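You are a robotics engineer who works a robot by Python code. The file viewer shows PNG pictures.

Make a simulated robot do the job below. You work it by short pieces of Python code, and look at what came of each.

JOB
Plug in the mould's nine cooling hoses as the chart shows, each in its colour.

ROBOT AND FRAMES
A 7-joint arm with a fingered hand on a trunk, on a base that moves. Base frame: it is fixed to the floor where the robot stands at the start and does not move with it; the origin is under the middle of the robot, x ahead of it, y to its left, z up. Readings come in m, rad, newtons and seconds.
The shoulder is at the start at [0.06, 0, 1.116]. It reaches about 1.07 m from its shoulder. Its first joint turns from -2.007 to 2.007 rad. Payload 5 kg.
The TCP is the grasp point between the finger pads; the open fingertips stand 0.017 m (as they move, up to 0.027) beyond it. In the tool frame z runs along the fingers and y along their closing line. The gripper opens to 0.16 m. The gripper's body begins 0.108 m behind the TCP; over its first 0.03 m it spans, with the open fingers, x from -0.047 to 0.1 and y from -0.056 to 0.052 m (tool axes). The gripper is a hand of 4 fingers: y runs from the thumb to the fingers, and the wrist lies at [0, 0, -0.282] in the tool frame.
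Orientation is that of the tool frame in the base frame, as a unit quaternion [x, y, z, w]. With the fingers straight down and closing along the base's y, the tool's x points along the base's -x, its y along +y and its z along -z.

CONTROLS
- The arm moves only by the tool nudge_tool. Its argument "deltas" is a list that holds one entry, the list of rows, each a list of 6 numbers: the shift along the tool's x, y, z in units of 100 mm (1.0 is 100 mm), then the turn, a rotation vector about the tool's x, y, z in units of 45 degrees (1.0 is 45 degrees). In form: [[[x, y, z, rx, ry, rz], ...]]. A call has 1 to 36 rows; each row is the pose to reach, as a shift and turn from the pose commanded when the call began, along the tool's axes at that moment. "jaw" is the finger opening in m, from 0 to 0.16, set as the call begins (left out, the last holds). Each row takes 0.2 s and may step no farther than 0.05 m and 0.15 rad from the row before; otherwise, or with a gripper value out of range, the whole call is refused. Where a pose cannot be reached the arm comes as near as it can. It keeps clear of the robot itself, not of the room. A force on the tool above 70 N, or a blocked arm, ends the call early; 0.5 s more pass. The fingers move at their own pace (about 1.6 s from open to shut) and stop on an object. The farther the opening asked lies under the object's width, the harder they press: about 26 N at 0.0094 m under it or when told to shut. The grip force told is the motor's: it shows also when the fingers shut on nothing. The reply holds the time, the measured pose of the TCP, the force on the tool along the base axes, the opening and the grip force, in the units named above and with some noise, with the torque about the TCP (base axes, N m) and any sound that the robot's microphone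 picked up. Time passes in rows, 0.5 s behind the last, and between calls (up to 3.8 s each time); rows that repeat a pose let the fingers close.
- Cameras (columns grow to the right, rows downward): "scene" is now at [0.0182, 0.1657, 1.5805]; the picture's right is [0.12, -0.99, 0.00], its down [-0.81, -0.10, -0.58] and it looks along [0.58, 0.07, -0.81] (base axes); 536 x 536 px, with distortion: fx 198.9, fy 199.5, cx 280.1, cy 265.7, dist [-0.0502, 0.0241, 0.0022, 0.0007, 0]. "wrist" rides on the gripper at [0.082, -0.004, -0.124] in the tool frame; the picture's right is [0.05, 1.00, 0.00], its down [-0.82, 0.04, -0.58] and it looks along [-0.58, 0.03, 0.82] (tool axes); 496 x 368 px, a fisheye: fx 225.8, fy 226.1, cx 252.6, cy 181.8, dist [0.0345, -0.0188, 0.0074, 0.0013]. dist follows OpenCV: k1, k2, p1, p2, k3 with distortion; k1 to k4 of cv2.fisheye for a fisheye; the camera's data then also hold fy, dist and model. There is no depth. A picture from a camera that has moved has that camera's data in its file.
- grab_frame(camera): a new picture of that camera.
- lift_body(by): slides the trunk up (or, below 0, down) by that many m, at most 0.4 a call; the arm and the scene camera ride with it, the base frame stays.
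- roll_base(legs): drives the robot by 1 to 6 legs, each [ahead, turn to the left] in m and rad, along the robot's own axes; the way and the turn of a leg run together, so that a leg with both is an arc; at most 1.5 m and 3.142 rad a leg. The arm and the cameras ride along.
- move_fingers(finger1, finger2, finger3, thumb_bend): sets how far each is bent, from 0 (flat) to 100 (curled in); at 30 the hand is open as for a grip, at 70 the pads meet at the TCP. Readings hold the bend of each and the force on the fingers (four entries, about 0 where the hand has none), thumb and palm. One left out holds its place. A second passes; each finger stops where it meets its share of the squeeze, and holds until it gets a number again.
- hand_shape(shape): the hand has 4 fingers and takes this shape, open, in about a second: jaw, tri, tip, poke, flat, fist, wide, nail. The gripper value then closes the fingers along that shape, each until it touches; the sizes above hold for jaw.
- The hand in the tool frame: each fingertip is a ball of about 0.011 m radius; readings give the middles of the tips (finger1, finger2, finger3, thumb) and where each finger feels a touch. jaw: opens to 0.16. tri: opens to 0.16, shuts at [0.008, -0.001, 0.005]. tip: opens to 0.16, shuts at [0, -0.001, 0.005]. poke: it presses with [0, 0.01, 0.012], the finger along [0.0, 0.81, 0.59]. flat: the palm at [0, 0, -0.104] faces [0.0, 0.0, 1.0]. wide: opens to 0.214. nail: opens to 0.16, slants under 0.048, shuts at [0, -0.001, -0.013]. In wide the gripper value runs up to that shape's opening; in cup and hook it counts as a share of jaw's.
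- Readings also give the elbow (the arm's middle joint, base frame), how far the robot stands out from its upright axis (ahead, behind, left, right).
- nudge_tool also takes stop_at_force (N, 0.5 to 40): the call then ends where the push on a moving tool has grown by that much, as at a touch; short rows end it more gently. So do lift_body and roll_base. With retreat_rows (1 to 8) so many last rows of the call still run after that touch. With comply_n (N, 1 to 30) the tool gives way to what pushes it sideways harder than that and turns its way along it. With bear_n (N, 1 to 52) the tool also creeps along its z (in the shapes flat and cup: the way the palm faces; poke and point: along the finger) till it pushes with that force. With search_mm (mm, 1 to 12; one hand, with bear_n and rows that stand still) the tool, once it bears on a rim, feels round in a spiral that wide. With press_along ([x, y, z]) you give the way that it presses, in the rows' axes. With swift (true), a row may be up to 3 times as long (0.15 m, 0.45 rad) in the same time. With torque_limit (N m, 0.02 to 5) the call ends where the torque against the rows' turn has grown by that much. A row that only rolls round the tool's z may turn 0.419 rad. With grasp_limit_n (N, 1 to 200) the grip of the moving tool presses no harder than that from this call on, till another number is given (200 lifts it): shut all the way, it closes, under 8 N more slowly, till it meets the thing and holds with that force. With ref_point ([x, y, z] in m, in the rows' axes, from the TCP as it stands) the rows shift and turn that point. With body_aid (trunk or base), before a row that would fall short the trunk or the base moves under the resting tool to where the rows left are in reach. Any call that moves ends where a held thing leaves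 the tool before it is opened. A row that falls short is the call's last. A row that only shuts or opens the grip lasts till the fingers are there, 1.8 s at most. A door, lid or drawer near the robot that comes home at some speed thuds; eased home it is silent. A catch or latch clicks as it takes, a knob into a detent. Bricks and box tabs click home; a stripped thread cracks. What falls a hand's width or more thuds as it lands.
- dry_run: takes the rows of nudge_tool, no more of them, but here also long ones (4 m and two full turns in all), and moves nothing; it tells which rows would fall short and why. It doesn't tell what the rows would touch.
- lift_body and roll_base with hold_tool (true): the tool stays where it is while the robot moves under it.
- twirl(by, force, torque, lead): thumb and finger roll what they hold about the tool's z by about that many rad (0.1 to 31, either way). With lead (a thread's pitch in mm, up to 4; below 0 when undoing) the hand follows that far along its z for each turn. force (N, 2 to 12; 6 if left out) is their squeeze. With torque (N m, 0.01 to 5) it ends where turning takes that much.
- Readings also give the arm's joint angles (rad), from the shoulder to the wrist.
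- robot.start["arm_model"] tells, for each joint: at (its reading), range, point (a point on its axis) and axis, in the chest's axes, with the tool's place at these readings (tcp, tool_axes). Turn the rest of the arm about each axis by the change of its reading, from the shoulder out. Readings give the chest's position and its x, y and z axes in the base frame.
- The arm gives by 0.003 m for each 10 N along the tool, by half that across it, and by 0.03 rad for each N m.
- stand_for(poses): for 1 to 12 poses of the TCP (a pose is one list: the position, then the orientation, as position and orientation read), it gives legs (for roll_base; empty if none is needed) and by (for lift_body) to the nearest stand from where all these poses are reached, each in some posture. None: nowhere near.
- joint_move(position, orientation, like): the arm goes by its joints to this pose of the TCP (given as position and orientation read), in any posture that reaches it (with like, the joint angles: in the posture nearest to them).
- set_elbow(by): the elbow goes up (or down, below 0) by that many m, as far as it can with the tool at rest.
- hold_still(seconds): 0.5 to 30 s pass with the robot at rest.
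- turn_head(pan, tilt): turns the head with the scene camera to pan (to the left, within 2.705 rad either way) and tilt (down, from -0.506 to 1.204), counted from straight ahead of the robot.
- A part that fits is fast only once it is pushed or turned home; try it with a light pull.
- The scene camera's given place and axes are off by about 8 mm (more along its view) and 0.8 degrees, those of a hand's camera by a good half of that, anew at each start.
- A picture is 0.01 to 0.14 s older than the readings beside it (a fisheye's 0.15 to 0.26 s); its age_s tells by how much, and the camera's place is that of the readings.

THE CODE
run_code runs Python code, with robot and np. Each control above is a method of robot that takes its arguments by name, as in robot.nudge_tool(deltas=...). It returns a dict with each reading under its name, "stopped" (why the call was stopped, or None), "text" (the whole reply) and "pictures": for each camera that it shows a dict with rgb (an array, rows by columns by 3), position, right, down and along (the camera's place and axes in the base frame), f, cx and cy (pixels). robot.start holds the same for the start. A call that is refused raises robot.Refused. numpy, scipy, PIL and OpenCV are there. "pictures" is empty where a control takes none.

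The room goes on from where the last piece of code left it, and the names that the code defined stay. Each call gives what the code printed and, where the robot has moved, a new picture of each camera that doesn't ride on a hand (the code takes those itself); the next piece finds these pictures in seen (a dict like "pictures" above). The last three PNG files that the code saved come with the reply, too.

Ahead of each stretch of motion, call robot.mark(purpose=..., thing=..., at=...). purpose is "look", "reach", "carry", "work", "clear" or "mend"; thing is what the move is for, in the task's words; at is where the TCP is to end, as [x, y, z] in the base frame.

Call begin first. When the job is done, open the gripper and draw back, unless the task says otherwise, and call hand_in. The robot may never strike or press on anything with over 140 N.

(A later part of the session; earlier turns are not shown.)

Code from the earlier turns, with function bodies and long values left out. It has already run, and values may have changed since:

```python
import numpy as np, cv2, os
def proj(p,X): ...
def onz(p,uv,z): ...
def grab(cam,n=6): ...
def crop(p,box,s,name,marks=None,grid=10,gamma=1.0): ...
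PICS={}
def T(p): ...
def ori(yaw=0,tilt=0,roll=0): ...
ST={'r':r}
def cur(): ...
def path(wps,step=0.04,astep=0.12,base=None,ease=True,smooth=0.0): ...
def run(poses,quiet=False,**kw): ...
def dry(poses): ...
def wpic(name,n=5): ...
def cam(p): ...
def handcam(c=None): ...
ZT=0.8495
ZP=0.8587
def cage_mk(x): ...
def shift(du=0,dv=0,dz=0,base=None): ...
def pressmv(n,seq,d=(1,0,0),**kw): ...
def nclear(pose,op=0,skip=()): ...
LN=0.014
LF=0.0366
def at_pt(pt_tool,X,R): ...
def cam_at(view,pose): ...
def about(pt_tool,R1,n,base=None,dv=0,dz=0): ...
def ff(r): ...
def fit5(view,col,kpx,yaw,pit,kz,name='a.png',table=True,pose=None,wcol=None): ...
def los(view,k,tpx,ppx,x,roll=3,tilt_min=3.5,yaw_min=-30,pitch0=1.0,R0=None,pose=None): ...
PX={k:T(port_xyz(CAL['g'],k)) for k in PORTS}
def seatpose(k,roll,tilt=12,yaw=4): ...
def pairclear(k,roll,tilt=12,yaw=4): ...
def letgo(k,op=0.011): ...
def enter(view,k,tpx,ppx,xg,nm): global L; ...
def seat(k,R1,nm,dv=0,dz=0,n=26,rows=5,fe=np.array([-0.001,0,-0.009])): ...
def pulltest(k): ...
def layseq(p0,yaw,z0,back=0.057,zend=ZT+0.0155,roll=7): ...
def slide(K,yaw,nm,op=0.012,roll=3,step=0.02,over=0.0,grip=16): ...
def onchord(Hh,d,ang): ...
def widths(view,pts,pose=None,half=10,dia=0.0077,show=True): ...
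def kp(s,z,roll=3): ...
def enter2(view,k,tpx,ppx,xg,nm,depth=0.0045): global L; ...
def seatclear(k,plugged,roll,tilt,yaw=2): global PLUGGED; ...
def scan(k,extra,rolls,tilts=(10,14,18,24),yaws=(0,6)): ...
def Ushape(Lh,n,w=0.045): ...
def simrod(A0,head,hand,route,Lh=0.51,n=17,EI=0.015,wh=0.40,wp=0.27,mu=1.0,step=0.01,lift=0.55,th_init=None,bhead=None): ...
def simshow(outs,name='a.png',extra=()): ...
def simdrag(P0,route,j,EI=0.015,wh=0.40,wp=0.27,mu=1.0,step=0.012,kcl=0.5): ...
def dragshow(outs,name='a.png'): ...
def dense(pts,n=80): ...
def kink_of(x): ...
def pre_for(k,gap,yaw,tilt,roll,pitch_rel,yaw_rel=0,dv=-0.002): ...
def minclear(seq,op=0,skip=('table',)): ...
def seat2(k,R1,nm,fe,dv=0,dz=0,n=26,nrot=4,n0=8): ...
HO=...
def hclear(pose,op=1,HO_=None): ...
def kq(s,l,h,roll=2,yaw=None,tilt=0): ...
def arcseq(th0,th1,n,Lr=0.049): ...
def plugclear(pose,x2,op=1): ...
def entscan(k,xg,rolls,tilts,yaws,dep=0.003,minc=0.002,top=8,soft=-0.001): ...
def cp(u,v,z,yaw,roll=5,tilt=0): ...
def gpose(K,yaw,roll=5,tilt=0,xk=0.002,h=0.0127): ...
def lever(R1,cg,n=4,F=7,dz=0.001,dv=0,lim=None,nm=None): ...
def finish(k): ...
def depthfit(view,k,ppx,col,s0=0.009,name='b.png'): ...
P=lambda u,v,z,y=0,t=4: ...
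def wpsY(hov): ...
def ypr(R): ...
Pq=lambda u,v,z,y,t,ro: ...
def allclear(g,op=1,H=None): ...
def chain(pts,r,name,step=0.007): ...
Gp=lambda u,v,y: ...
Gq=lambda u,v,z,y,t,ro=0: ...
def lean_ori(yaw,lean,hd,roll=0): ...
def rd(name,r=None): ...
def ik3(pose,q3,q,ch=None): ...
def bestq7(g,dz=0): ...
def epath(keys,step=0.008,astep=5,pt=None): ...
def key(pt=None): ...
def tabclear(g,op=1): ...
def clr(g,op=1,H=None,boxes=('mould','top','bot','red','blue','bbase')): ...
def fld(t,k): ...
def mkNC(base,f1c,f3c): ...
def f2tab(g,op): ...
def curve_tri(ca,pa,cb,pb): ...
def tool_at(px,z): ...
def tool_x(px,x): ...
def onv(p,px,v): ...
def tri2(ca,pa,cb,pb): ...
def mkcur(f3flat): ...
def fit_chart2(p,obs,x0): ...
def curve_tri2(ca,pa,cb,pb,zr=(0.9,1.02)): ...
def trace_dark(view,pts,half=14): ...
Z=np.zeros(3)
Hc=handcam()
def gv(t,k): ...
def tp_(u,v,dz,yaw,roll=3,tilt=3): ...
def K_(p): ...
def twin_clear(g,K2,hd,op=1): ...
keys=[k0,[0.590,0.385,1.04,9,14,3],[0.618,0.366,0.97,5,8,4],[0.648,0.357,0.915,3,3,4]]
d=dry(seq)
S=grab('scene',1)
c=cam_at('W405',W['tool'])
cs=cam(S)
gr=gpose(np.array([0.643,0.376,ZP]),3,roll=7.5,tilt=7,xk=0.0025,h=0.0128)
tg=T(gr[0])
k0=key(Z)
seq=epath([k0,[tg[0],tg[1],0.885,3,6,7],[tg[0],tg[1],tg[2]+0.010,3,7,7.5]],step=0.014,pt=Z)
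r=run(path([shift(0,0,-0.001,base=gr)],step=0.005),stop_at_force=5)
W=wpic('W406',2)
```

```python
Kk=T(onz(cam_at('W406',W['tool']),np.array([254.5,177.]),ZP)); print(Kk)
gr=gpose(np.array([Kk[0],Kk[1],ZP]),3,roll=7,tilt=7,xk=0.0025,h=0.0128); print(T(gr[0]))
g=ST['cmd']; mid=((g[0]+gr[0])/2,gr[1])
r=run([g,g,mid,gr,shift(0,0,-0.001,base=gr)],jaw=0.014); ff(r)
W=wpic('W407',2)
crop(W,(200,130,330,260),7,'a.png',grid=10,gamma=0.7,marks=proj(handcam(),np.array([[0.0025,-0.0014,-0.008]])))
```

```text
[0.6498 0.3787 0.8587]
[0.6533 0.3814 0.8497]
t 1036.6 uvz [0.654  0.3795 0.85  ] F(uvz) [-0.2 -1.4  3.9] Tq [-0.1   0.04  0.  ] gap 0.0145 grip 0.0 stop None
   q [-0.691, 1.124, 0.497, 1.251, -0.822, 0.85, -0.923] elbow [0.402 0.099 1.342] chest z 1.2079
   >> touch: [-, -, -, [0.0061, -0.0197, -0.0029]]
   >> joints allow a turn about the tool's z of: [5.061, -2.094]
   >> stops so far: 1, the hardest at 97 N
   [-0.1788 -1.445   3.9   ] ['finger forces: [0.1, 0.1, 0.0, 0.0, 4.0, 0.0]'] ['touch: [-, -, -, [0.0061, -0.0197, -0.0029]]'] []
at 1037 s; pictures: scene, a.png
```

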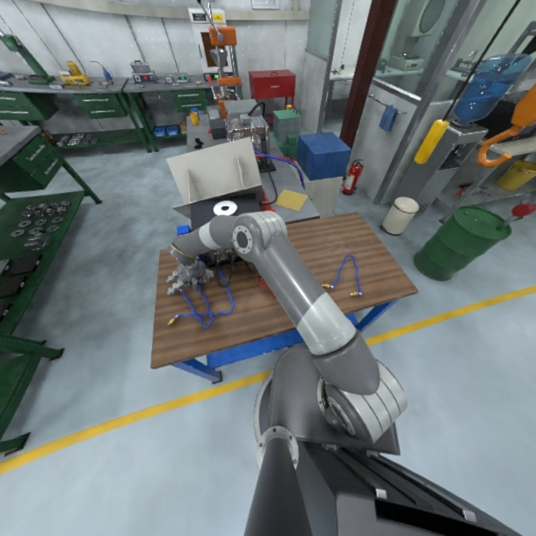

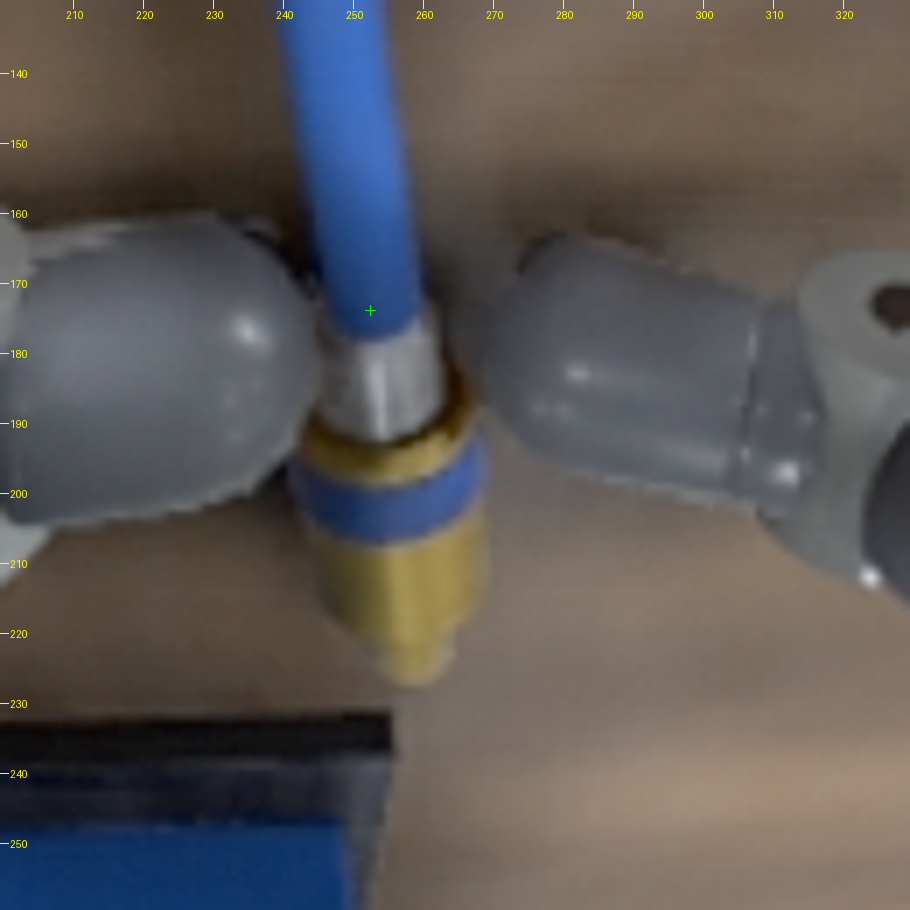

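```python
g=shift(0.0008,0,0.0002)
r=run([g,g],jaw=0,grasp_limit_n=18); ff(r); print(r['finger_gap'],r['grasp_force'])
if 0.002<r['finger_gap']<0.0085 and min(r['finger forces'][1],r['finger forces'][4])>4 if 'finger forces' in r else True:
    pre=pre_for('C',0.018,2,7,4,7,0); tp=T(pre[0]); print(tp)
    robot.mark(purpose='carry',thing='blue hose, to port C',at=[float(x) for x in pre[0]])
    k0=key(Z)
    seq=epath([k0,[k0[0],k0[1]-0.002,0.87,3,7,6.5],[0.657,0.362,0.90,2,7,5],[tp[0],tp[1],tp[2],2,7,4]],step=0.011,pt=Z)
    r=run(seq,jaw=0,grasp_limit_n=15); ff(r); print(r['finger_gap'])
W=wpic('W408',3)
crop(W,(215,150,295,260),8,'a.png',grid=5,gamma=0.6)
```

```text
t 1037.9 uvz [0.6539 0.3791 0.8499] F(uvz) [ 0.5 -1.5  3.2] Tq [-0.06  0.03  0.02] gap 0.0063 grip 18.2 stop None
   q [-0.691, 1.126, 0.496, 1.251, -0.822, 0.85, -0.923] elbow [0.4   0.095 1.343] chest z 1.2078
   >> touch: [-, [-0.0013, 0.0044, -0.01], -, [0.0015, -0.0083, -0.0087]]
   >> joints allow a turn about the tool's z of: [5.061, -2.094]
   >> stops so far: 1, the hardest at 97 N
   [ 0.4516 -1.4953  3.2   ] ['finger forces: [0.0, 11.3, 0.1, 0.1, 15.3, 0.1]'] ['touch: [-, [-0.0013, 0.0044, -0.01], -, [0.0015, -0.0083, -0.0087]]'] []
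0.0063 18.2
[0.6652 0.3575 0.9065]
t 1040.0 uvz [0.6639 0.3556 0.9053] F(uvz) [-0.1 -0.5 -1.1] Tq [-0.02  0.01 -0.02] gap 0.005 grip 15.5 stop None
   q [-0.679, 1.031, 0.487, 1.253, -0.822, 0.984, -0.984] elbow [0.385 0.089 1.377] chest z 1.2078
   >> touch: [-, [-0.001, 0.0047, -0.011], -, [0.0001, -0.0066, -0.0111]]
   >> joints allow a turn about the tool's z of: [5.061, -2.094]
   >> stops so far: 1, the hardest at 97 N
   [-0.1033 -0.4993 -1.1   ] ['finger forces: [0.0, 10.4, 0.0, 0.1, 10.4, 0.1]'] ['touch: [-, [-0.001, 0.0047, -0.011], -, [0.0001, -0.0066, -0.0111]]'] []
0.005
at 1040 s; pictures: scene, a.png
```

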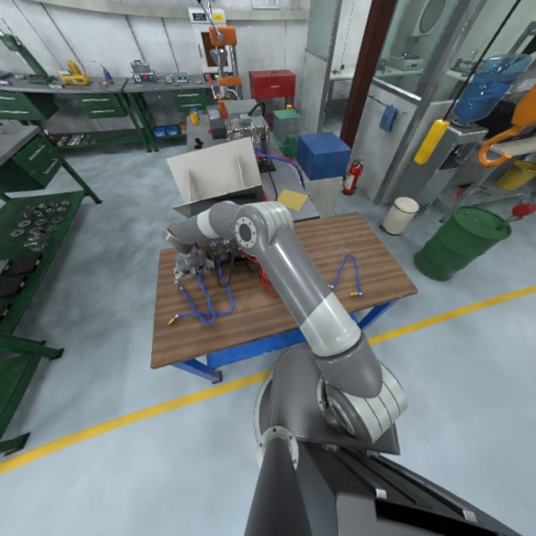

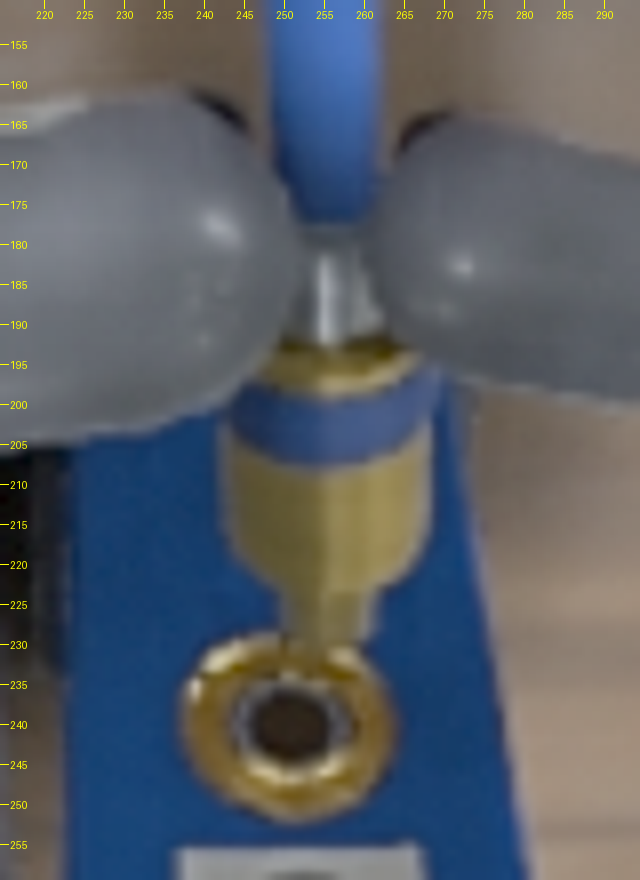

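```python
xg=np.array([0.0002,-0.0098,0.0335,5.5,3])
c_,a_=cage_mk(xg); print(proj(Hc,np.array([c_+LN*a_,c_,c_-LF*a_])).round(1).tolist())
L=los('W408','C',(255.3,226.3),(250.5,240),xg,R0=ori(-1,7,4))
g=L['at'](-0.005); print(nclear(L['at'](0.0006,0.014),0))
robot.mark(purpose='work',thing='plug the blue hose into port C',at=[float(x) for x in L['at'](0.0006,0.014)[0]])
r=run(path([g],step=0.006,astep=0.03),stop_at_force=6); ff(r)
W=wpic('W409',3)
crop(W,(230,197,280,252),15,'a.png',grid=2,gamma=0.5)
```

```text
[[255.0, 226.3], [255.0, 214.4], [254.8, 175.0]]
port [0.7337 0.3592 0.9156] tip now [0.7113 0.3612 0.9176] ray [ 0.81  0.07 -0.59]
{'blue': (-0.001, 'body0'), 'top': (0.0047, 'wrist0'), 'mould': (0.0081, 'body0'), 'plug5': (0.0138, 'th2')}
t 1041.5 uvz [0.6821 0.3561 0.9082] F(uvz) [ 0.9  1.  -1. ] Tq [-0.02 -0.03  0.03] gap 0.005 grip 14.7 stop None
   q [-0.693, 1.063, 0.471, 1.175, -0.82, 1.026, -0.984] elbow [0.391 0.096 1.367] chest z 1.2078
   >> touch: [-, [-0.0007, 0.0045, -0.0103], -, [0.0001, -0.0056, -0.0115]]
   >> joints allow a turn about the tool's z of: [5.061, -2.094]
   >> stops so far: 1, the hardest at 97 N
   [ 0.8762  1.0404 -1.    ] ['finger forces: [0.0, 10.4, 0.0, 0.0, 10.5, 0.0]'] ['touch: [-, [-0.0007, 0.0045, -0.0103], -, [0.0001, -0.0056, -0.0115]]'] []
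at 1042 s; pictures: scene, a.png
```

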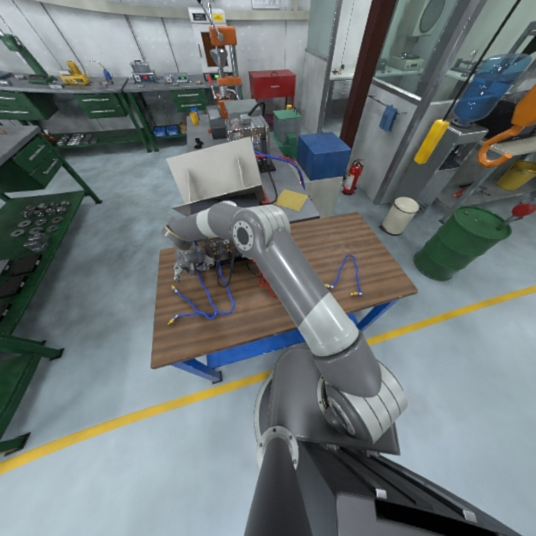

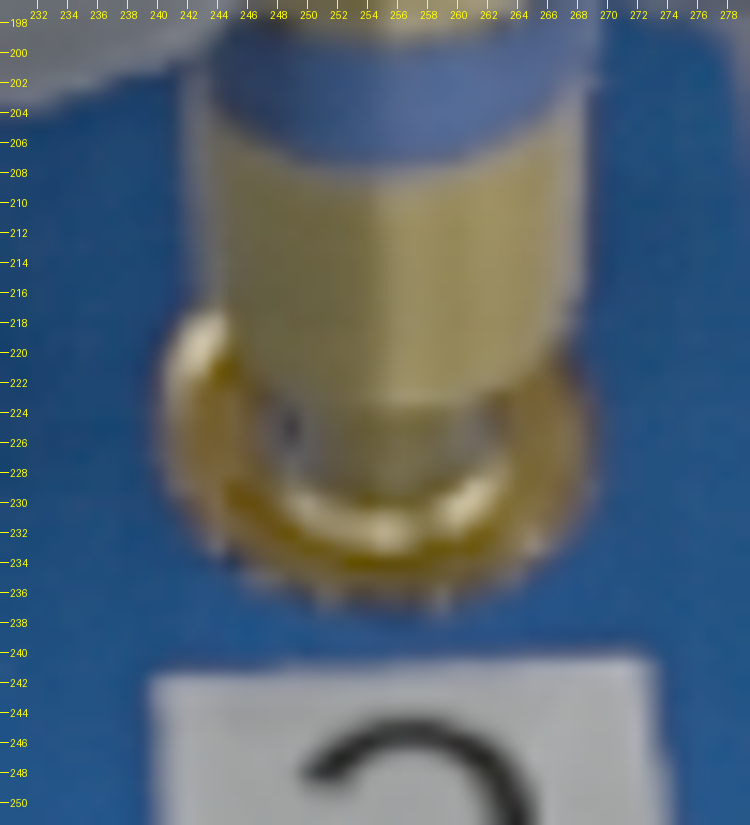

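```python
e=enter2('W409','C',(255.5,226.2),(254.7,225.5),xg,'W410',0.004)
```

```text
port [0.7337 0.3588 0.9148] tip now [0.7287 0.3589 0.9192] ray [ 0.81  0.07 -0.59]
{'blue': (0.0089, 'body0'), 'top': (0.0125, 'body0'), 'hose5': (0.0139, 'th2'), 'mould': (0.0157, 'body0')}
t 1043.5 uvz [0.6904 0.3564 0.9036] F(uvz) [-3.2 -0.2 -0.8] Tq [-0.01 -0.02 -0.03] gap 0.0049 grip 14.8 stop None
   q [-0.696, 1.089, 0.469, 1.133, -0.822, 1.042, -1.007] elbow [0.393 0.096 1.356] chest z 1.2078
   >> touch: [-, [-0.0014, 0.0044, -0.011], -, [0.0, -0.0059, -0.0111]]
   >> joints allow a turn about the tool's z of: [4.887, -2.094]
   >> stops so far: 1, the hardest at 97 N
   [-3.2165 -0.1556 -0.8   ] ['finger forces: [0.1, 10.6, 0.0, 0.0, 10.9, 0.0]'] ['touch: [-, [-0.0014, 0.0044, -0.011], -, [0.0, -0.0059, -0.0111]]'] []
tip [ 0.0029 -0.0008 -0.    ]
at 1044 s; pictures: scene, a.png
```

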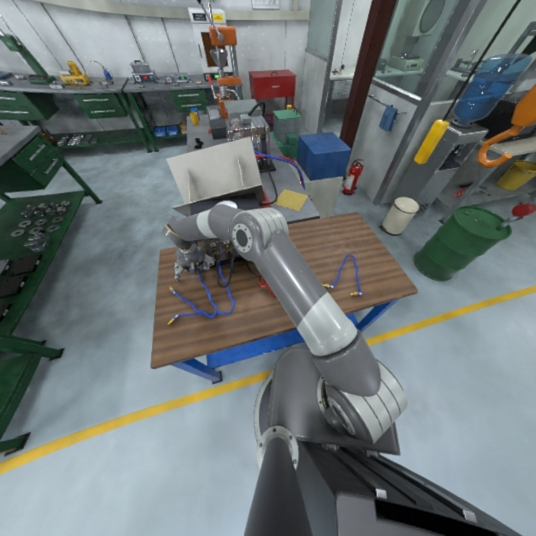

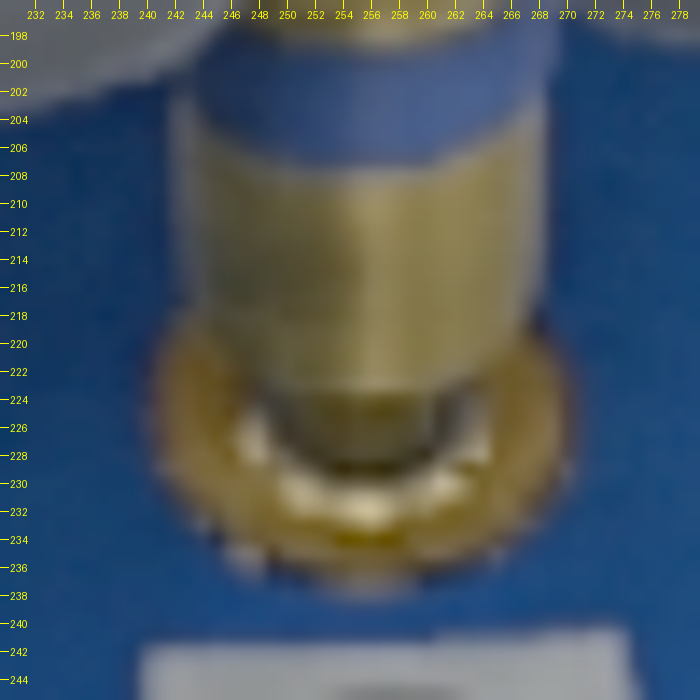

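```python
fe=np.array([-0.002,0,-0.0098]); print(T(cur()[0]+cur()[1]@fe),L['Pp'])
seq=about(fe,ori(-0.5,8.5,4),3,dv=0.001,dz=0.002)
r=pressmv(6,seq); ff(r); print(T(cur()[0]+cur()[1]@fe))
r=pressmv(12,[ST['cmd']]*4,grasp_limit_n=25); ff(r); print(T(cur()[0]+cur()[1]@fe))
W=wpic('W411',2)
crop(W,(225,165,285,245),10,'a.png',grid=5,gamma=0.5)
```

```text
[0.6912 0.3557 0.9135] [0.7337 0.3588 0.9148]
   (ended 0.0028 m, 0.010 rad off the last row)
t 1044.6 uvz [0.6908 0.3564 0.9041] F(uvz) [-6.5 -1.7 -2.5] Tq [ 0.01  0.02 -0.04] gap 0.0045 grip 14.8 stop None
   q [-0.703, 1.077, 0.457, 1.157, -0.829, 1.005, -0.969] elbow [0.391 0.101 1.363] chest z 1.2078
   >> touch: [-, [-0.0012, 0.0037, -0.0098], -, [-0.0017, -0.0074, -0.0086]]
   >> joints allow a turn about the tool's z of: [4.887, -2.094]
   >> stops so far: 1, the hardest at 97 N
   [-6.4807 -1.7032 -2.5   ] ['finger forces: [0.1, 9.9, 0.1, 0.0, 15.9, 0.0]'] ['touch: [-, [-0.0012, 0.0037, -0.0098], -, [-0.0017, -0.0074, -0.0086]]'] []
[0.6913 0.3558 0.9141]
   (ended 0.0033 m, 0.000 rad off the last row)
t 1045.5 uvz [0.6932 0.3554 0.902 ] F(uvz) [-7.1 -1.7 -2.2] Tq [ 0.01  0.01 -0.07] gap 0.0026 grip 25.5 stop None
   q [-0.703, 1.084, 0.457, 1.14, -0.829, 1.019, -0.981] elbow [0.393 0.102 1.357] chest z 1.2078
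   >> touch: [-, [-0.001, 0.0033, -0.0094], -, [-0.0037, -0.0061, -0.0061]]
   >> joints allow a turn about the tool's z of: [4.887, -2.094]
   >> stops so far: 1, the hardest at 97 N
   [-10.4309  -2.3078  -1.6   ] ['finger forces: [0.0, 17.5, 0.0, 0.0, 25.2, 0.0]'] ['touch: [-, [-0.001, 0.0033, -0.0094], -, [-0.0037, -0.0061, -0.0061]]'] []
[0.6937 0.3547 0.912 ]
at 1046 s; pictures: scene, a.png
```

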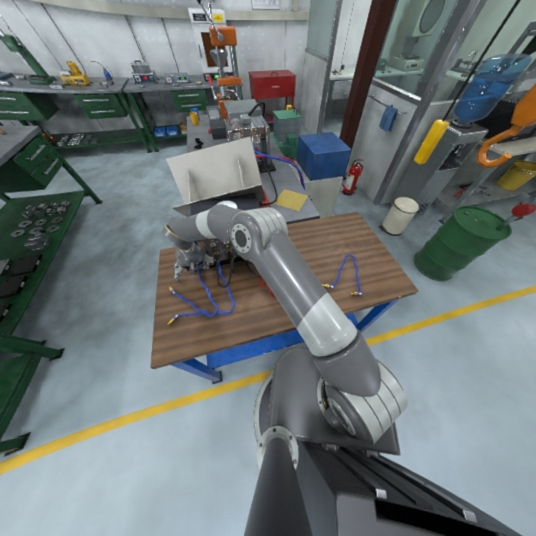

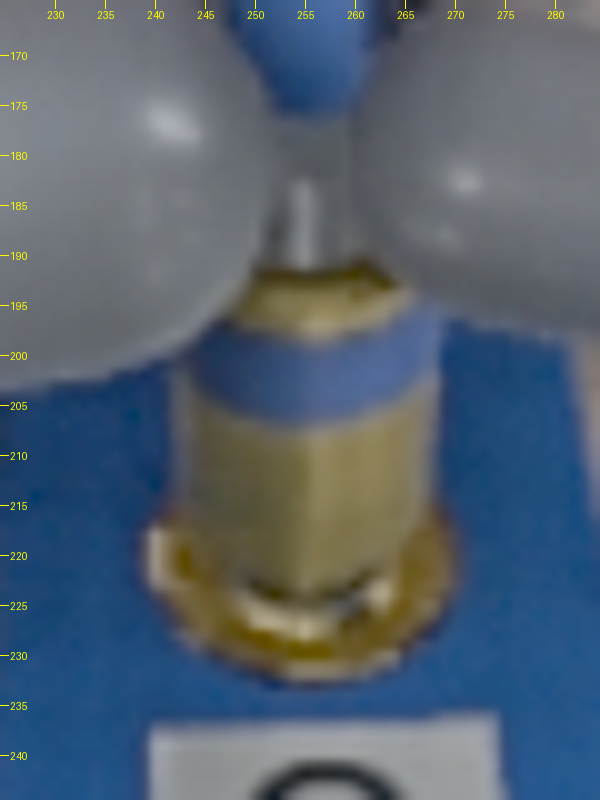

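```python
seq=about(fe,ori(-2.5,8.5,4),3,dv=0.0038,dz=0.004); seq+=[seq[-1]]; print(nclear(shift(0.007,0,0,base=seq[-1]),0))
r=pressmv(12,seq); ff(r); print(T(cur()[0]+cur()[1]@fe))
W=wpic('W412',2)
crop(W,(225,165,285,245),10,'a.png',grid=5,gamma=0.5)
```

```text
{'blue': (0.0036, 'body0'), 'top': (0.0086, 'body0'), 'mould': (0.0137, 'body0'), 'hose5': (0.0154, 'th2')}
   (ended 0.0021 m, 0.006 rad off the last row)
t 1046.8 uvz [0.6952 0.3597 0.9055] F(uvz) [-10.3  -5.   -4.2] Tq [ 0.05  0.06 -0.2 ] gap 0.0023 grip 24.9 stop None
   q [-0.709, 1.087, 0.457, 1.126, -0.822, 1.028, -0.967] elbow [0.394 0.104 1.357] chest z 1.2078
   >> touch: [-, [0.0002, 0.0043, -0.01], -, [-0.0033, -0.0074, -0.0048]]
   >> joints allow a turn about the tool's z of: [4.887, -2.094]
   >> stops so far: 1, the hardest at 97 N
   [-10.2641  -4.9859  -4.2   ] ['finger forces: [0.0, 15.4, 0.0, 0.0, 33.1, 0.0]'] ['touch: [-, [0.0002, 0.0043, -0.01], -, [-0.0033, -0.0074, -0.0048]]'] []
[0.6957 0.3589 0.9155]
at 1047 s; pictures: scene, a.png
```

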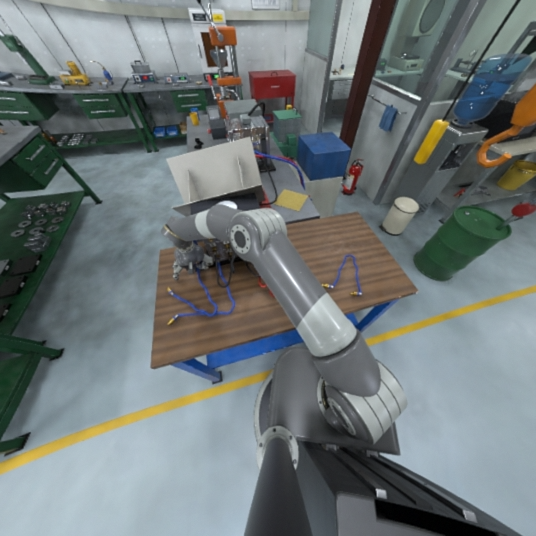

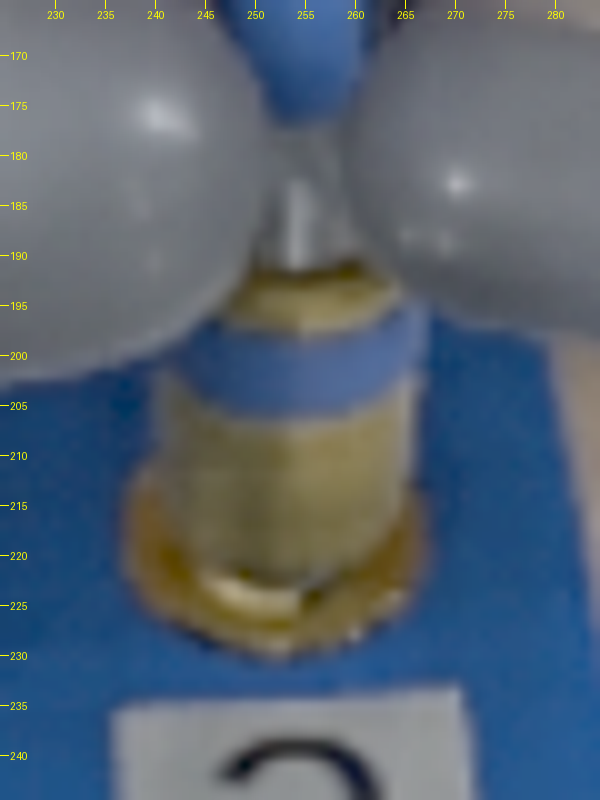

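```python
seq=[shift(0,-0.0005,-0.0005),shift(0,-0.001,-0.001)]; seq+=[seq[-1]]*4
r=pressmv(26,seq); ff(r); print(T(cur()[0]+cur()[1]@fe))
W=wpic('W413',2)
crop(W,(225,165,285,245),10,'a.png',grid=5,gamma=0.5)
```

```text
(ended 0.0050 m, 0.004 rad off the last row)
t 1048.2 uvz [0.6995 0.3611 0.9054] F(uvz) [-19.8  -4.6  -2.2] Tq [-0.01 -0.06 -0.12] gap 0.0023 grip 24.7 stop None
   q [-0.71, 1.108, 0.457, 1.084, -0.822, 1.052, -0.997] elbow [0.397 0.106 1.349] chest z 1.2081
   >> touch: [-, [-0.0034, 0.0037, -0.0068], -, [-0.0029, -0.0073, -0.0064]]
   >> joints allow a turn about the tool's z of: [4.887, -2.094]
   >> heard: snap
   >> stops so far: 1, the hardest at 97 N
   [-24.4552  -5.9148  -1.    ] ['finger forces: [0.0, 28.6, 0.0, 0.1, 28.1, 0.1]'] ['touch: [-, [-0.0034, 0.0037, -0.0068], -, [-0.0029, -0.0073, -0.0064]]'] ['heard: snap']
[0.7001 0.3603 0.9154]
at 1048 s; pictures: scene, a.png
```

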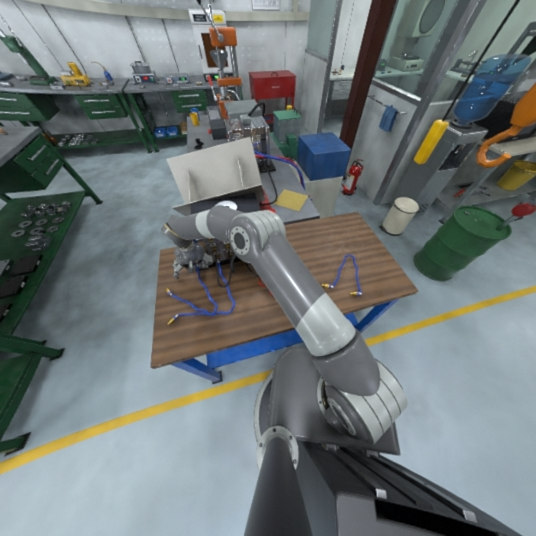

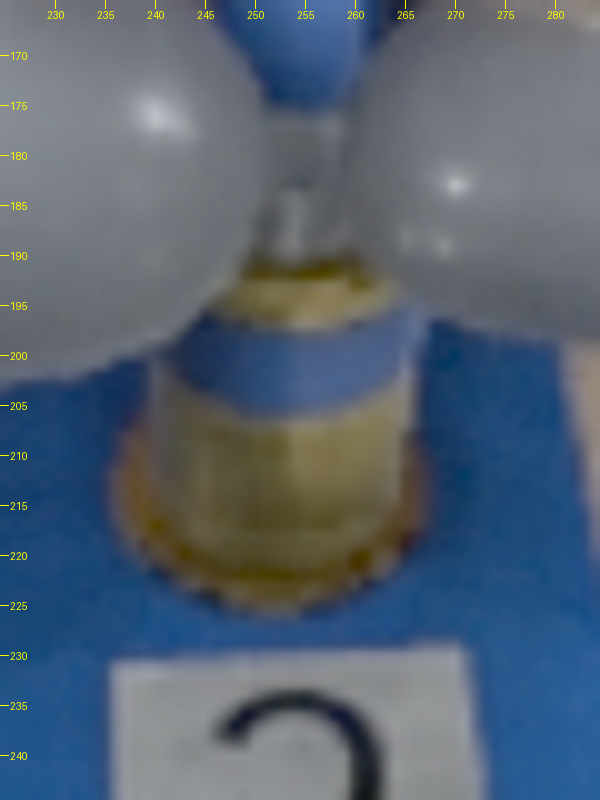

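```python
ok=finish('C'); print(ok)
ST['cmd']=cur()
r=run([shift(-0.002,0,0),shift(-0.004,0,0.001)],jaw=0.017,grasp_limit_n=18); ff(r)
S=grab('scene',3); cs=cam(S); PICS['S414']=S
crop(S,(150,270,250,340),9,'a.png',grid=10,gamma=0.8)
W=wpic('W414',2)
crop(W,(0,0,496,368),2,'b.png',grid=20,gamma=0.8)
```

```text
[-0.6304  0.0503 -2.2   ] ['finger forces: [0.0, 10.8, 0.1, 0.1, 8.9, 0.0]'] ['touch: [-, [-0.0019, 0.0039, -0.0083], -, [-0.0016, -0.0058, -0.0079]]'] []
pull -0.6 N, hand moved [-0.001  -0.0046  0.0017]
t 1050.4 uvz [0.6869 0.3572 0.9084] F(uvz) [2.5 0.3 2. ] Tq [-0.03 -0.02 -0.02] gap 0.002 grip 2.3 stop None
   q [-0.702, 1.052, 0.456, 1.194, -0.82, 0.981, -0.932] elbow [0.388 0.098 1.371] chest z 1.2082
   >> joints allow a turn about the tool's z of: [4.887, -2.094]
   >> stops so far: 1, the hardest at 97 N
   [2.5331 0.337  2.    ] ['finger forces: [0.0, 0.0, 0.1, 0.1, 0.0, 0.1]'] [] []
True
t 1051.6 uvz [0.6807 0.3579 0.907 ] F(uvz) [-0.1 -0.6  0.7] Tq [ 0.03  0.03 -0.03] gap 0.0152 grip 0.1 stop None
   q [-0.703, 1.042, 0.456, 1.215, -0.819, 0.97, -0.918] elbow [0.387 0.096 1.371] chest z 1.2082
   >> joints allow a turn about the tool's z of: [5.061, -2.094]
   >> stops so far: 1, the hardest at 97 N
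   [-0.0503 -0.6304  0.7   ] ['finger forces: [0.0, 0.0, 0.0, 0.1, 0.1, 0.0]'] [] []
at 1052 s; pictures: scene, a.png, b.png
```

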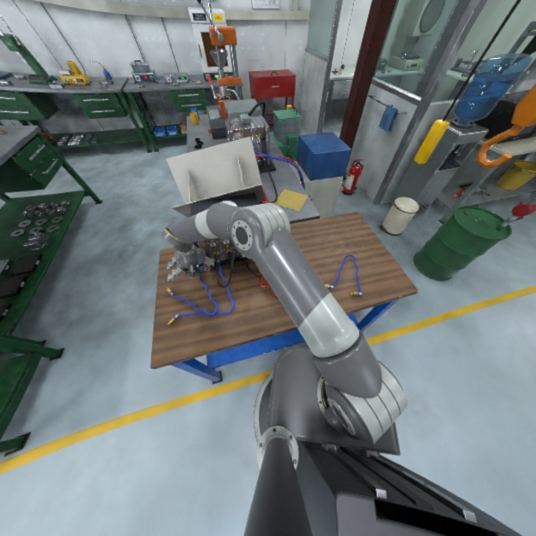

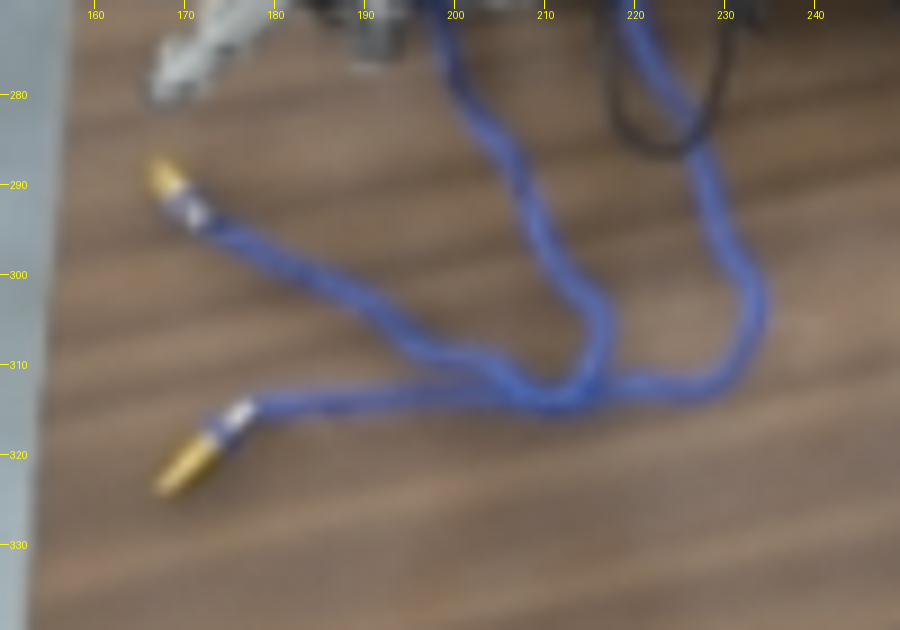

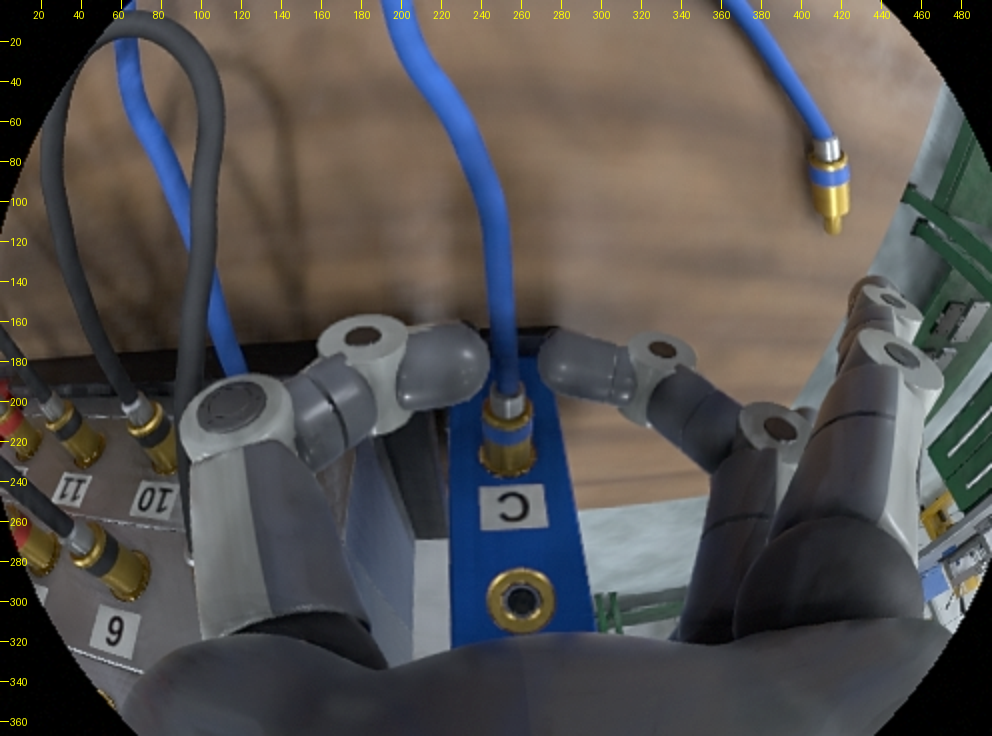

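```python
c=cam_at('W414',W['tool'])
K1=T(onz(c,np.array([412,69.]),ZP))[:2]; N1=T(onz(c,np.array([416,113.]),ZP))[:2]; hd=np.degrees(np.arctan2(*(N1-K1)[::-1])); print(K1,hd,np.linalg.norm(N1-K1))
gb=gpose(np.r_[K1,ZP],hd+3,roll=5,tilt=7,xk=0.0025,h=0.0128); tg=T(gb[0])
robot.mark(purpose='reach',thing='free plug of the blue hose from port C',at=[float(x) for x in gb[0]])
k0=key(Z)
keys=[k0,[0.672,0.362,0.935,0,8,4],[0.64,0.44,0.935,hd*0.6,7,5],[tg[0],tg[1],ZT+0.04,hd+3,7,5]]
seq=epath(keys,step=0.022,pt=Z); print(len(seq),dry(seq+[gb])['text'][:200])
r=run(seq); ff(r)
W=wpic('W415',3); c=cam_at('W415',W['tool'])
crop(W,(200,100,310,210),8,'a.png',grid=5,gamma=0.7)
```

```text
[0.6146 0.4931] 29.70422598680874 0.04748899701559895
11 every row is in reach
fingertips at the last pose, as now bent (base frame): [[0.253, 0.741, 0.868], [0.356, 0.707, 0.861], [0.287, 0.79, 0.875], [0.389, 0.684, 0.859]]
t 1054.2 uvz [0.6148 0.4982 0.8861] F(uvz) [-0.5  0.  -1. ] Tq [0.01 0.01 0.01] gap 0.0165 grip 0.0 stop None
   q [-0.873, 1.215, 0.574, 0.96, -0.881, 1.133, -1.464] elbow [0.379 0.167 1.314] chest z 1.2082
   >> joints allow a turn about the tool's z of: [5.236, -1.571]
   >> stops so far: 1, the hardest at 97 N
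   [-0.5384  0.0113 -1.    ] ['finger forces: [0.0, 0.0, 0.1, 0.0, 0.1, 0.1]'] [] []
at 1054 s; pictures: scene, a.png
```

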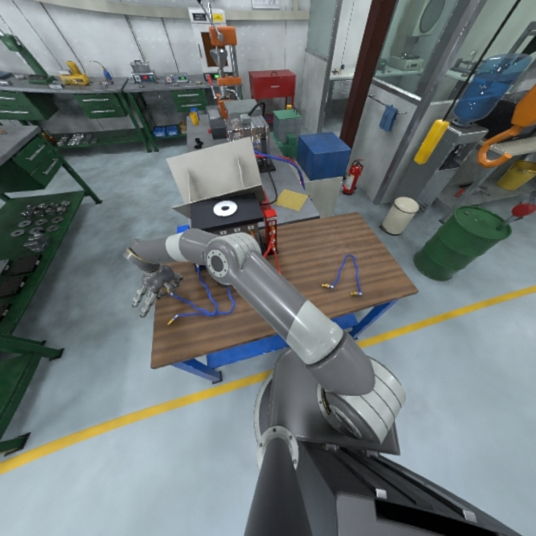

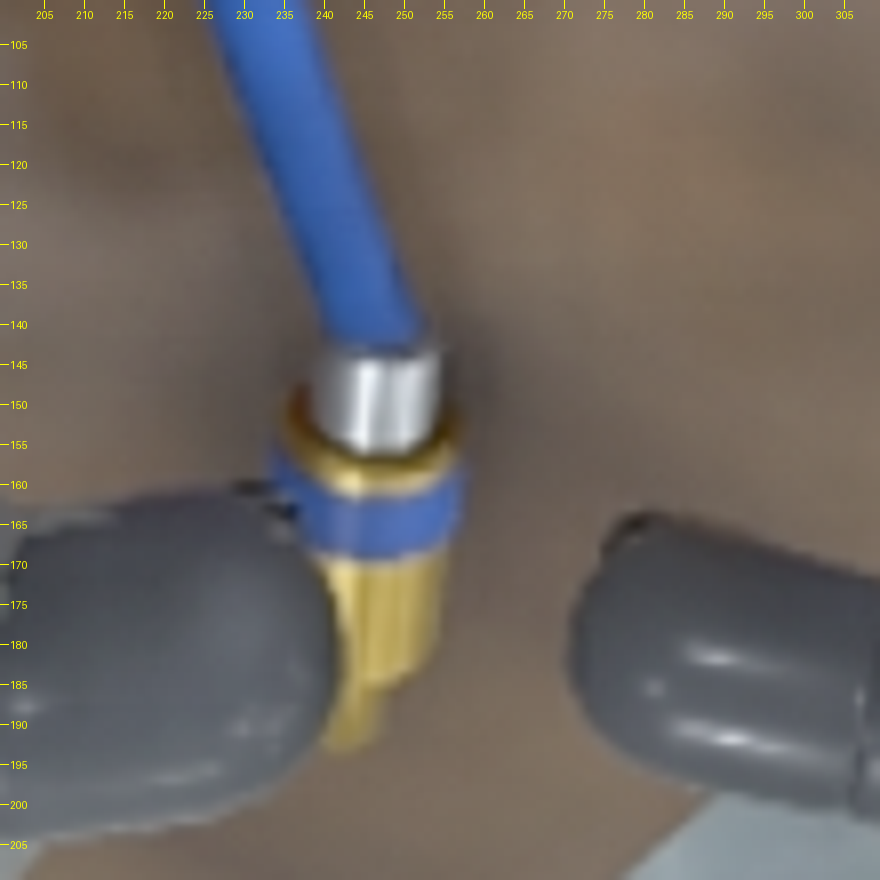

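```python
def pick(view,kpx,npx,nm,dy=0,roll=5,tilt=7,xk=0.003):
    cv=cam_at(view,PICS[view]['tool'])
    Ka=T(onz(cv,np.array(kpx,float),ZP))[:2]; Na=T(onz(cv,np.array(npx,float),ZP))[:2]; hd=np.degrees(np.arctan2(*(Na-Ka)[::-1])); print(Ka,hd,np.linalg.norm(Na-Ka))
    gb=gpose(np.r_[Ka,ZP],hd+dy,roll=roll,tilt=tilt,xk=xk,h=0.0128); ST['cmd']=cur()
    seq=path([shift(0,0,0.02,base=gb),shift(0,0,-0.001,base=gb)],step=0.008,astep=0.05)
    r=run(seq,stop_at_force=5); ff(r)
    Wv=wpic(nm,2); crop(Wv,(200,130,310,240),8,'a.png',grid=10,gamma=0.7,marks=proj(handcam(),np.array([[0.0025,-0.0014,-0.008]]))); return gb
gb=pick('W415',(246.7,140.5),(242.5,190.5),'W416',dy=2)
```

```text
[0.6117 0.492 ] 29.784251758089866 0.051144851433498006
t 1056.1 uvz [0.6141 0.4957 0.8513] F(uvz) [-0.5  0.5  1.2] Tq [-0.03  0.    0.02] gap 0.0163 grip 0.0 stop None
   q [-0.871, 1.264, 0.564, 0.965, -0.878, 1.063, -1.429] elbow [0.382 0.165 1.294] chest z 1.2082
   >> joints allow a turn about the tool's z of: [5.236, -1.571]
   >> stops so far: 1, the hardest at 97 N
   [-0.5271  0.5497  1.2   ] ['finger forces: [0.0, 0.0, 0.0, 0.1, 0.3, 0.1]'] [] []
at 1057 s; pictures: scene, a.png
```

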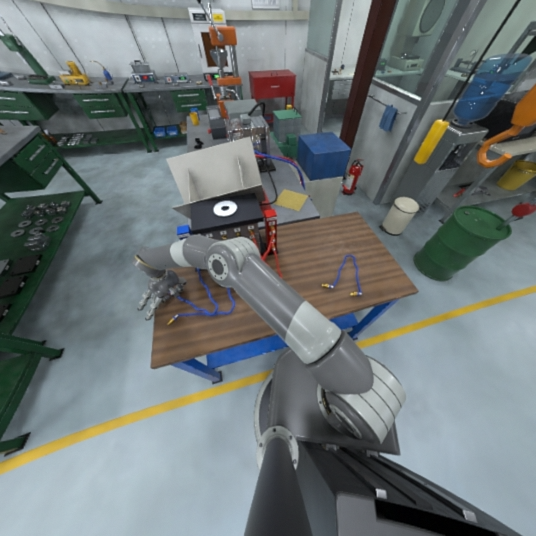

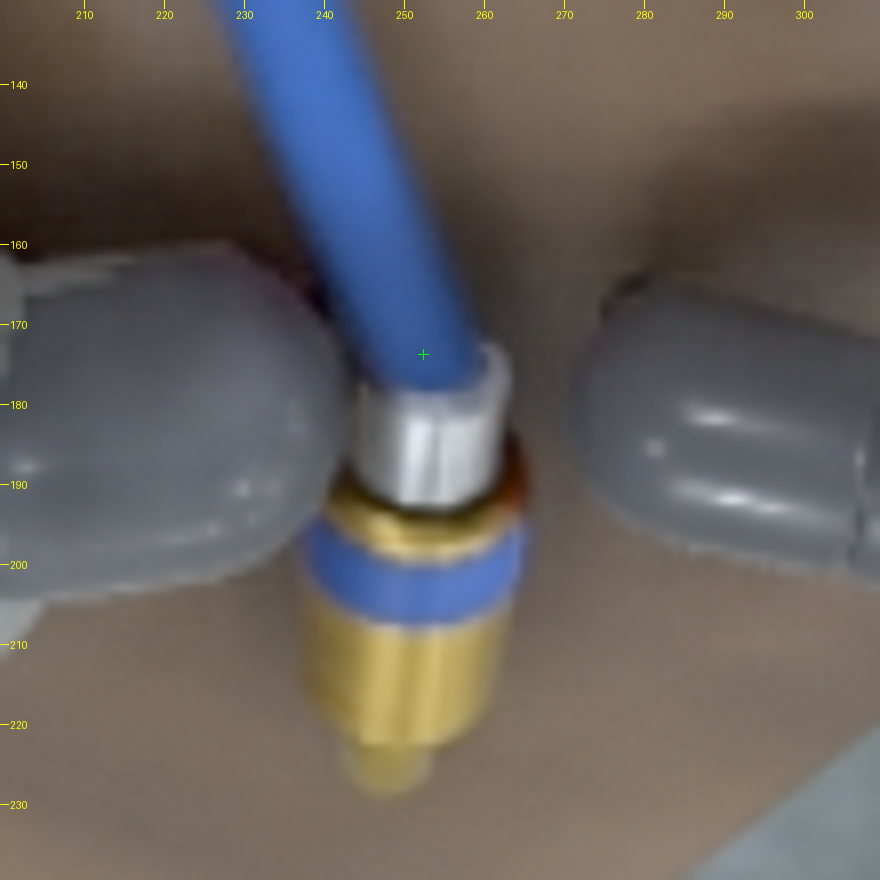

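```python
g=shift(0.0008,0.0004,-0.001)
r=run([g,g,g],jaw=0,grasp_limit_n=18); ff(r); print(r['finger_gap'],r['grasp_force'])
fe=np.array([-0.002,0,-0.008])
for o_ in ((3,9,2),(5,11,2),(7,12,2),(7,10,0)):
    g=at_pt(fe,np.array([0.7005,PX['1'][1]-0.001,1.0345]),ori(*o_)); print(o_,nclear(g,0))
W=wpic('W417',2); crop(W,(215,150,295,240),8,'a.png',grid=5,gamma=0.6)
```

```text
t 1062.2 uvz [0.6163 0.4954 0.8499] F(uvz) [ 0.2 -0.8  2.4] Tq [-0.05 -0.01  0.  ] gap 0.0069 grip 18.4 stop None
   q [-0.874, 1.271, 0.564, 0.951, -0.878, 1.068, -1.436] elbow [0.382 0.167 1.292] chest z 1.2082
   >> touch: [-, [-0.0001, 0.0045, -0.0096], -, [0.002, -0.0076, -0.0091]]
   >> joints allow a turn about the tool's z of: [5.236, -1.571]
   >> stops so far: 1, the hardest at 97 N
   [ 0.4212 -0.2874  1.3   ] ['finger forces: [0.1, 10.1, 0.1, 0.0, 12.1, 0.0]'] ['touch: [-, [-0.0001, 0.0045, -0.0096], -, [0.002, -0.0076, -0.0091]]'] []
0.0069 18.4
(3, 9, 2) {'top': (-0.003, 'f32'), 'blue': (0.0004, 'f30'), 'mould': (0.023, 'th1'), 'plug5': (0.0464, 'f20')}
(5, 11, 2) {'top': (0.0015, 'f32'), 'blue': (0.0041, 'f30'), 'mould': (0.022, 'th1'), 'plug5': (0.0465, 'f20')}
(7, 12, 2) {'top': (0.0049, 'f32'), 'blue': (0.0079, 'f30'), 'mould': (0.0208, 'th1'), 'plug3': (0.0462, 'th2')}
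(7, 10, 0) {'top': (0.0033, 'f32'), 'blue': (0.0079, 'f30'), 'mould': (0.0205, 'th1'), 'plug5': (0.0462, 'f20')}
at 1062 s; pictures: scene, a.png
```

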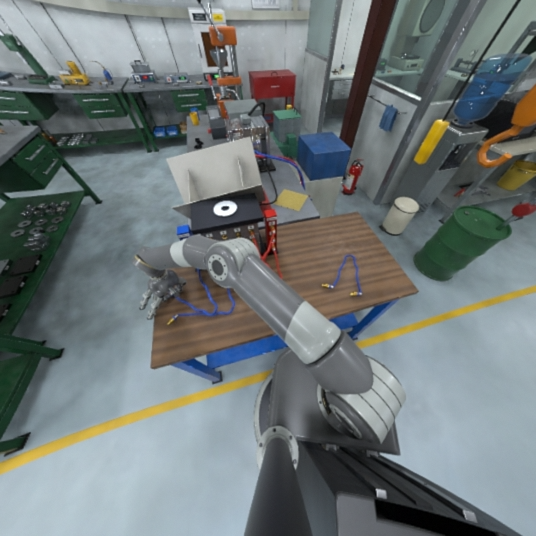

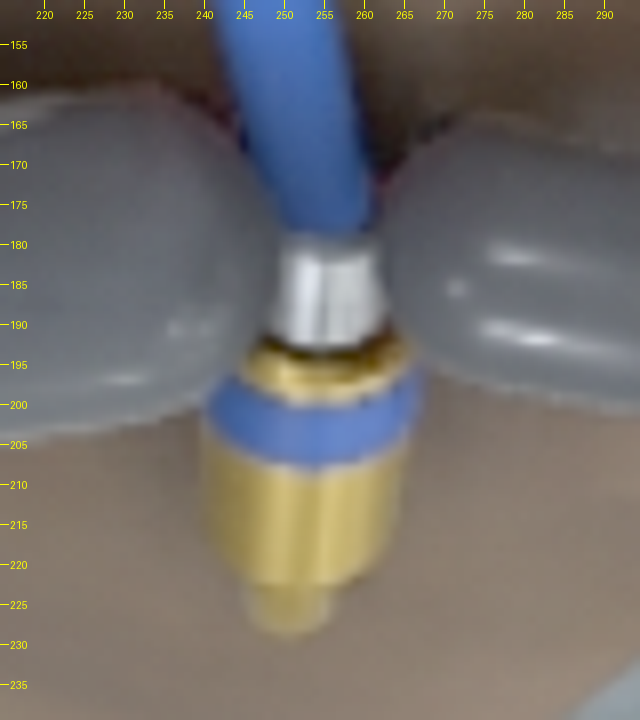

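```python
pre=pre_for('1',0.018,4,9,2,6,0); tp=T(pre[0]); print(tp)
robot.mark(purpose='carry',thing='blue hose from port C, its free plug to port 1',at=[float(x) for x in pre[0]])
k0=key(Z)
keys=[k0,[k0[0]-0.002,k0[1]-0.004,0.885,k0[3],9,5],[0.612,0.44,0.975,20,14,4],[0.630,0.335,1.025,9,13,3],[tp[0]-0.012,tp[1]+0.012,tp[2],4,10,2],[tp[0],tp[1],tp[2],4,9,2]]
seq=epath(keys,step=0.02,pt=Z); print(len(seq),dry(seq)['text'][:30],min(list(nclear(s,0).values())[0][0] for s in seq))
r=run(seq,jaw=0,grasp_limit_n=15); ff(r); print(r['finger_gap'])
W=wpic('W418',3)
crop(W,(215,150,295,260),8,'a.png',grid=5,gamma=0.6)
```

```text
[0.6653 0.2611 1.0241]
19 every row is in reach
fingerti 0.0005
t 1066.4 uvz [0.6662 0.2598 1.0244] F(uvz) [ 0.1 -0.  -1. ] Tq [ 0.   -0.02  0.02] gap 0.0037 grip 15.1 stop None
   q [-0.501, 0.749, 0.52, 1.454, -0.766, 1.049, -1.168] elbow [0.339 0.024 1.466] chest z 1.2081
   >> touch: [-, [0.0003, 0.005, -0.0091], -, [-0.0002, -0.0058, -0.0105]]
   >> joints allow a turn about the tool's z of: [5.76, -1.92]
   >> stops so far: 1, the hardest at 97 N
   [ 0.0921 -0.0391 -1.    ] ['finger forces: [0.0, 9.3, 0.0, 0.1, 10.5, 0.0]'] ['touch: [-, [0.0003, 0.005, -0.0091], -, [-0.0002, -0.0058, -0.0105]]'] []
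0.0037
at 1067 s; pictures: scene, a.png
```

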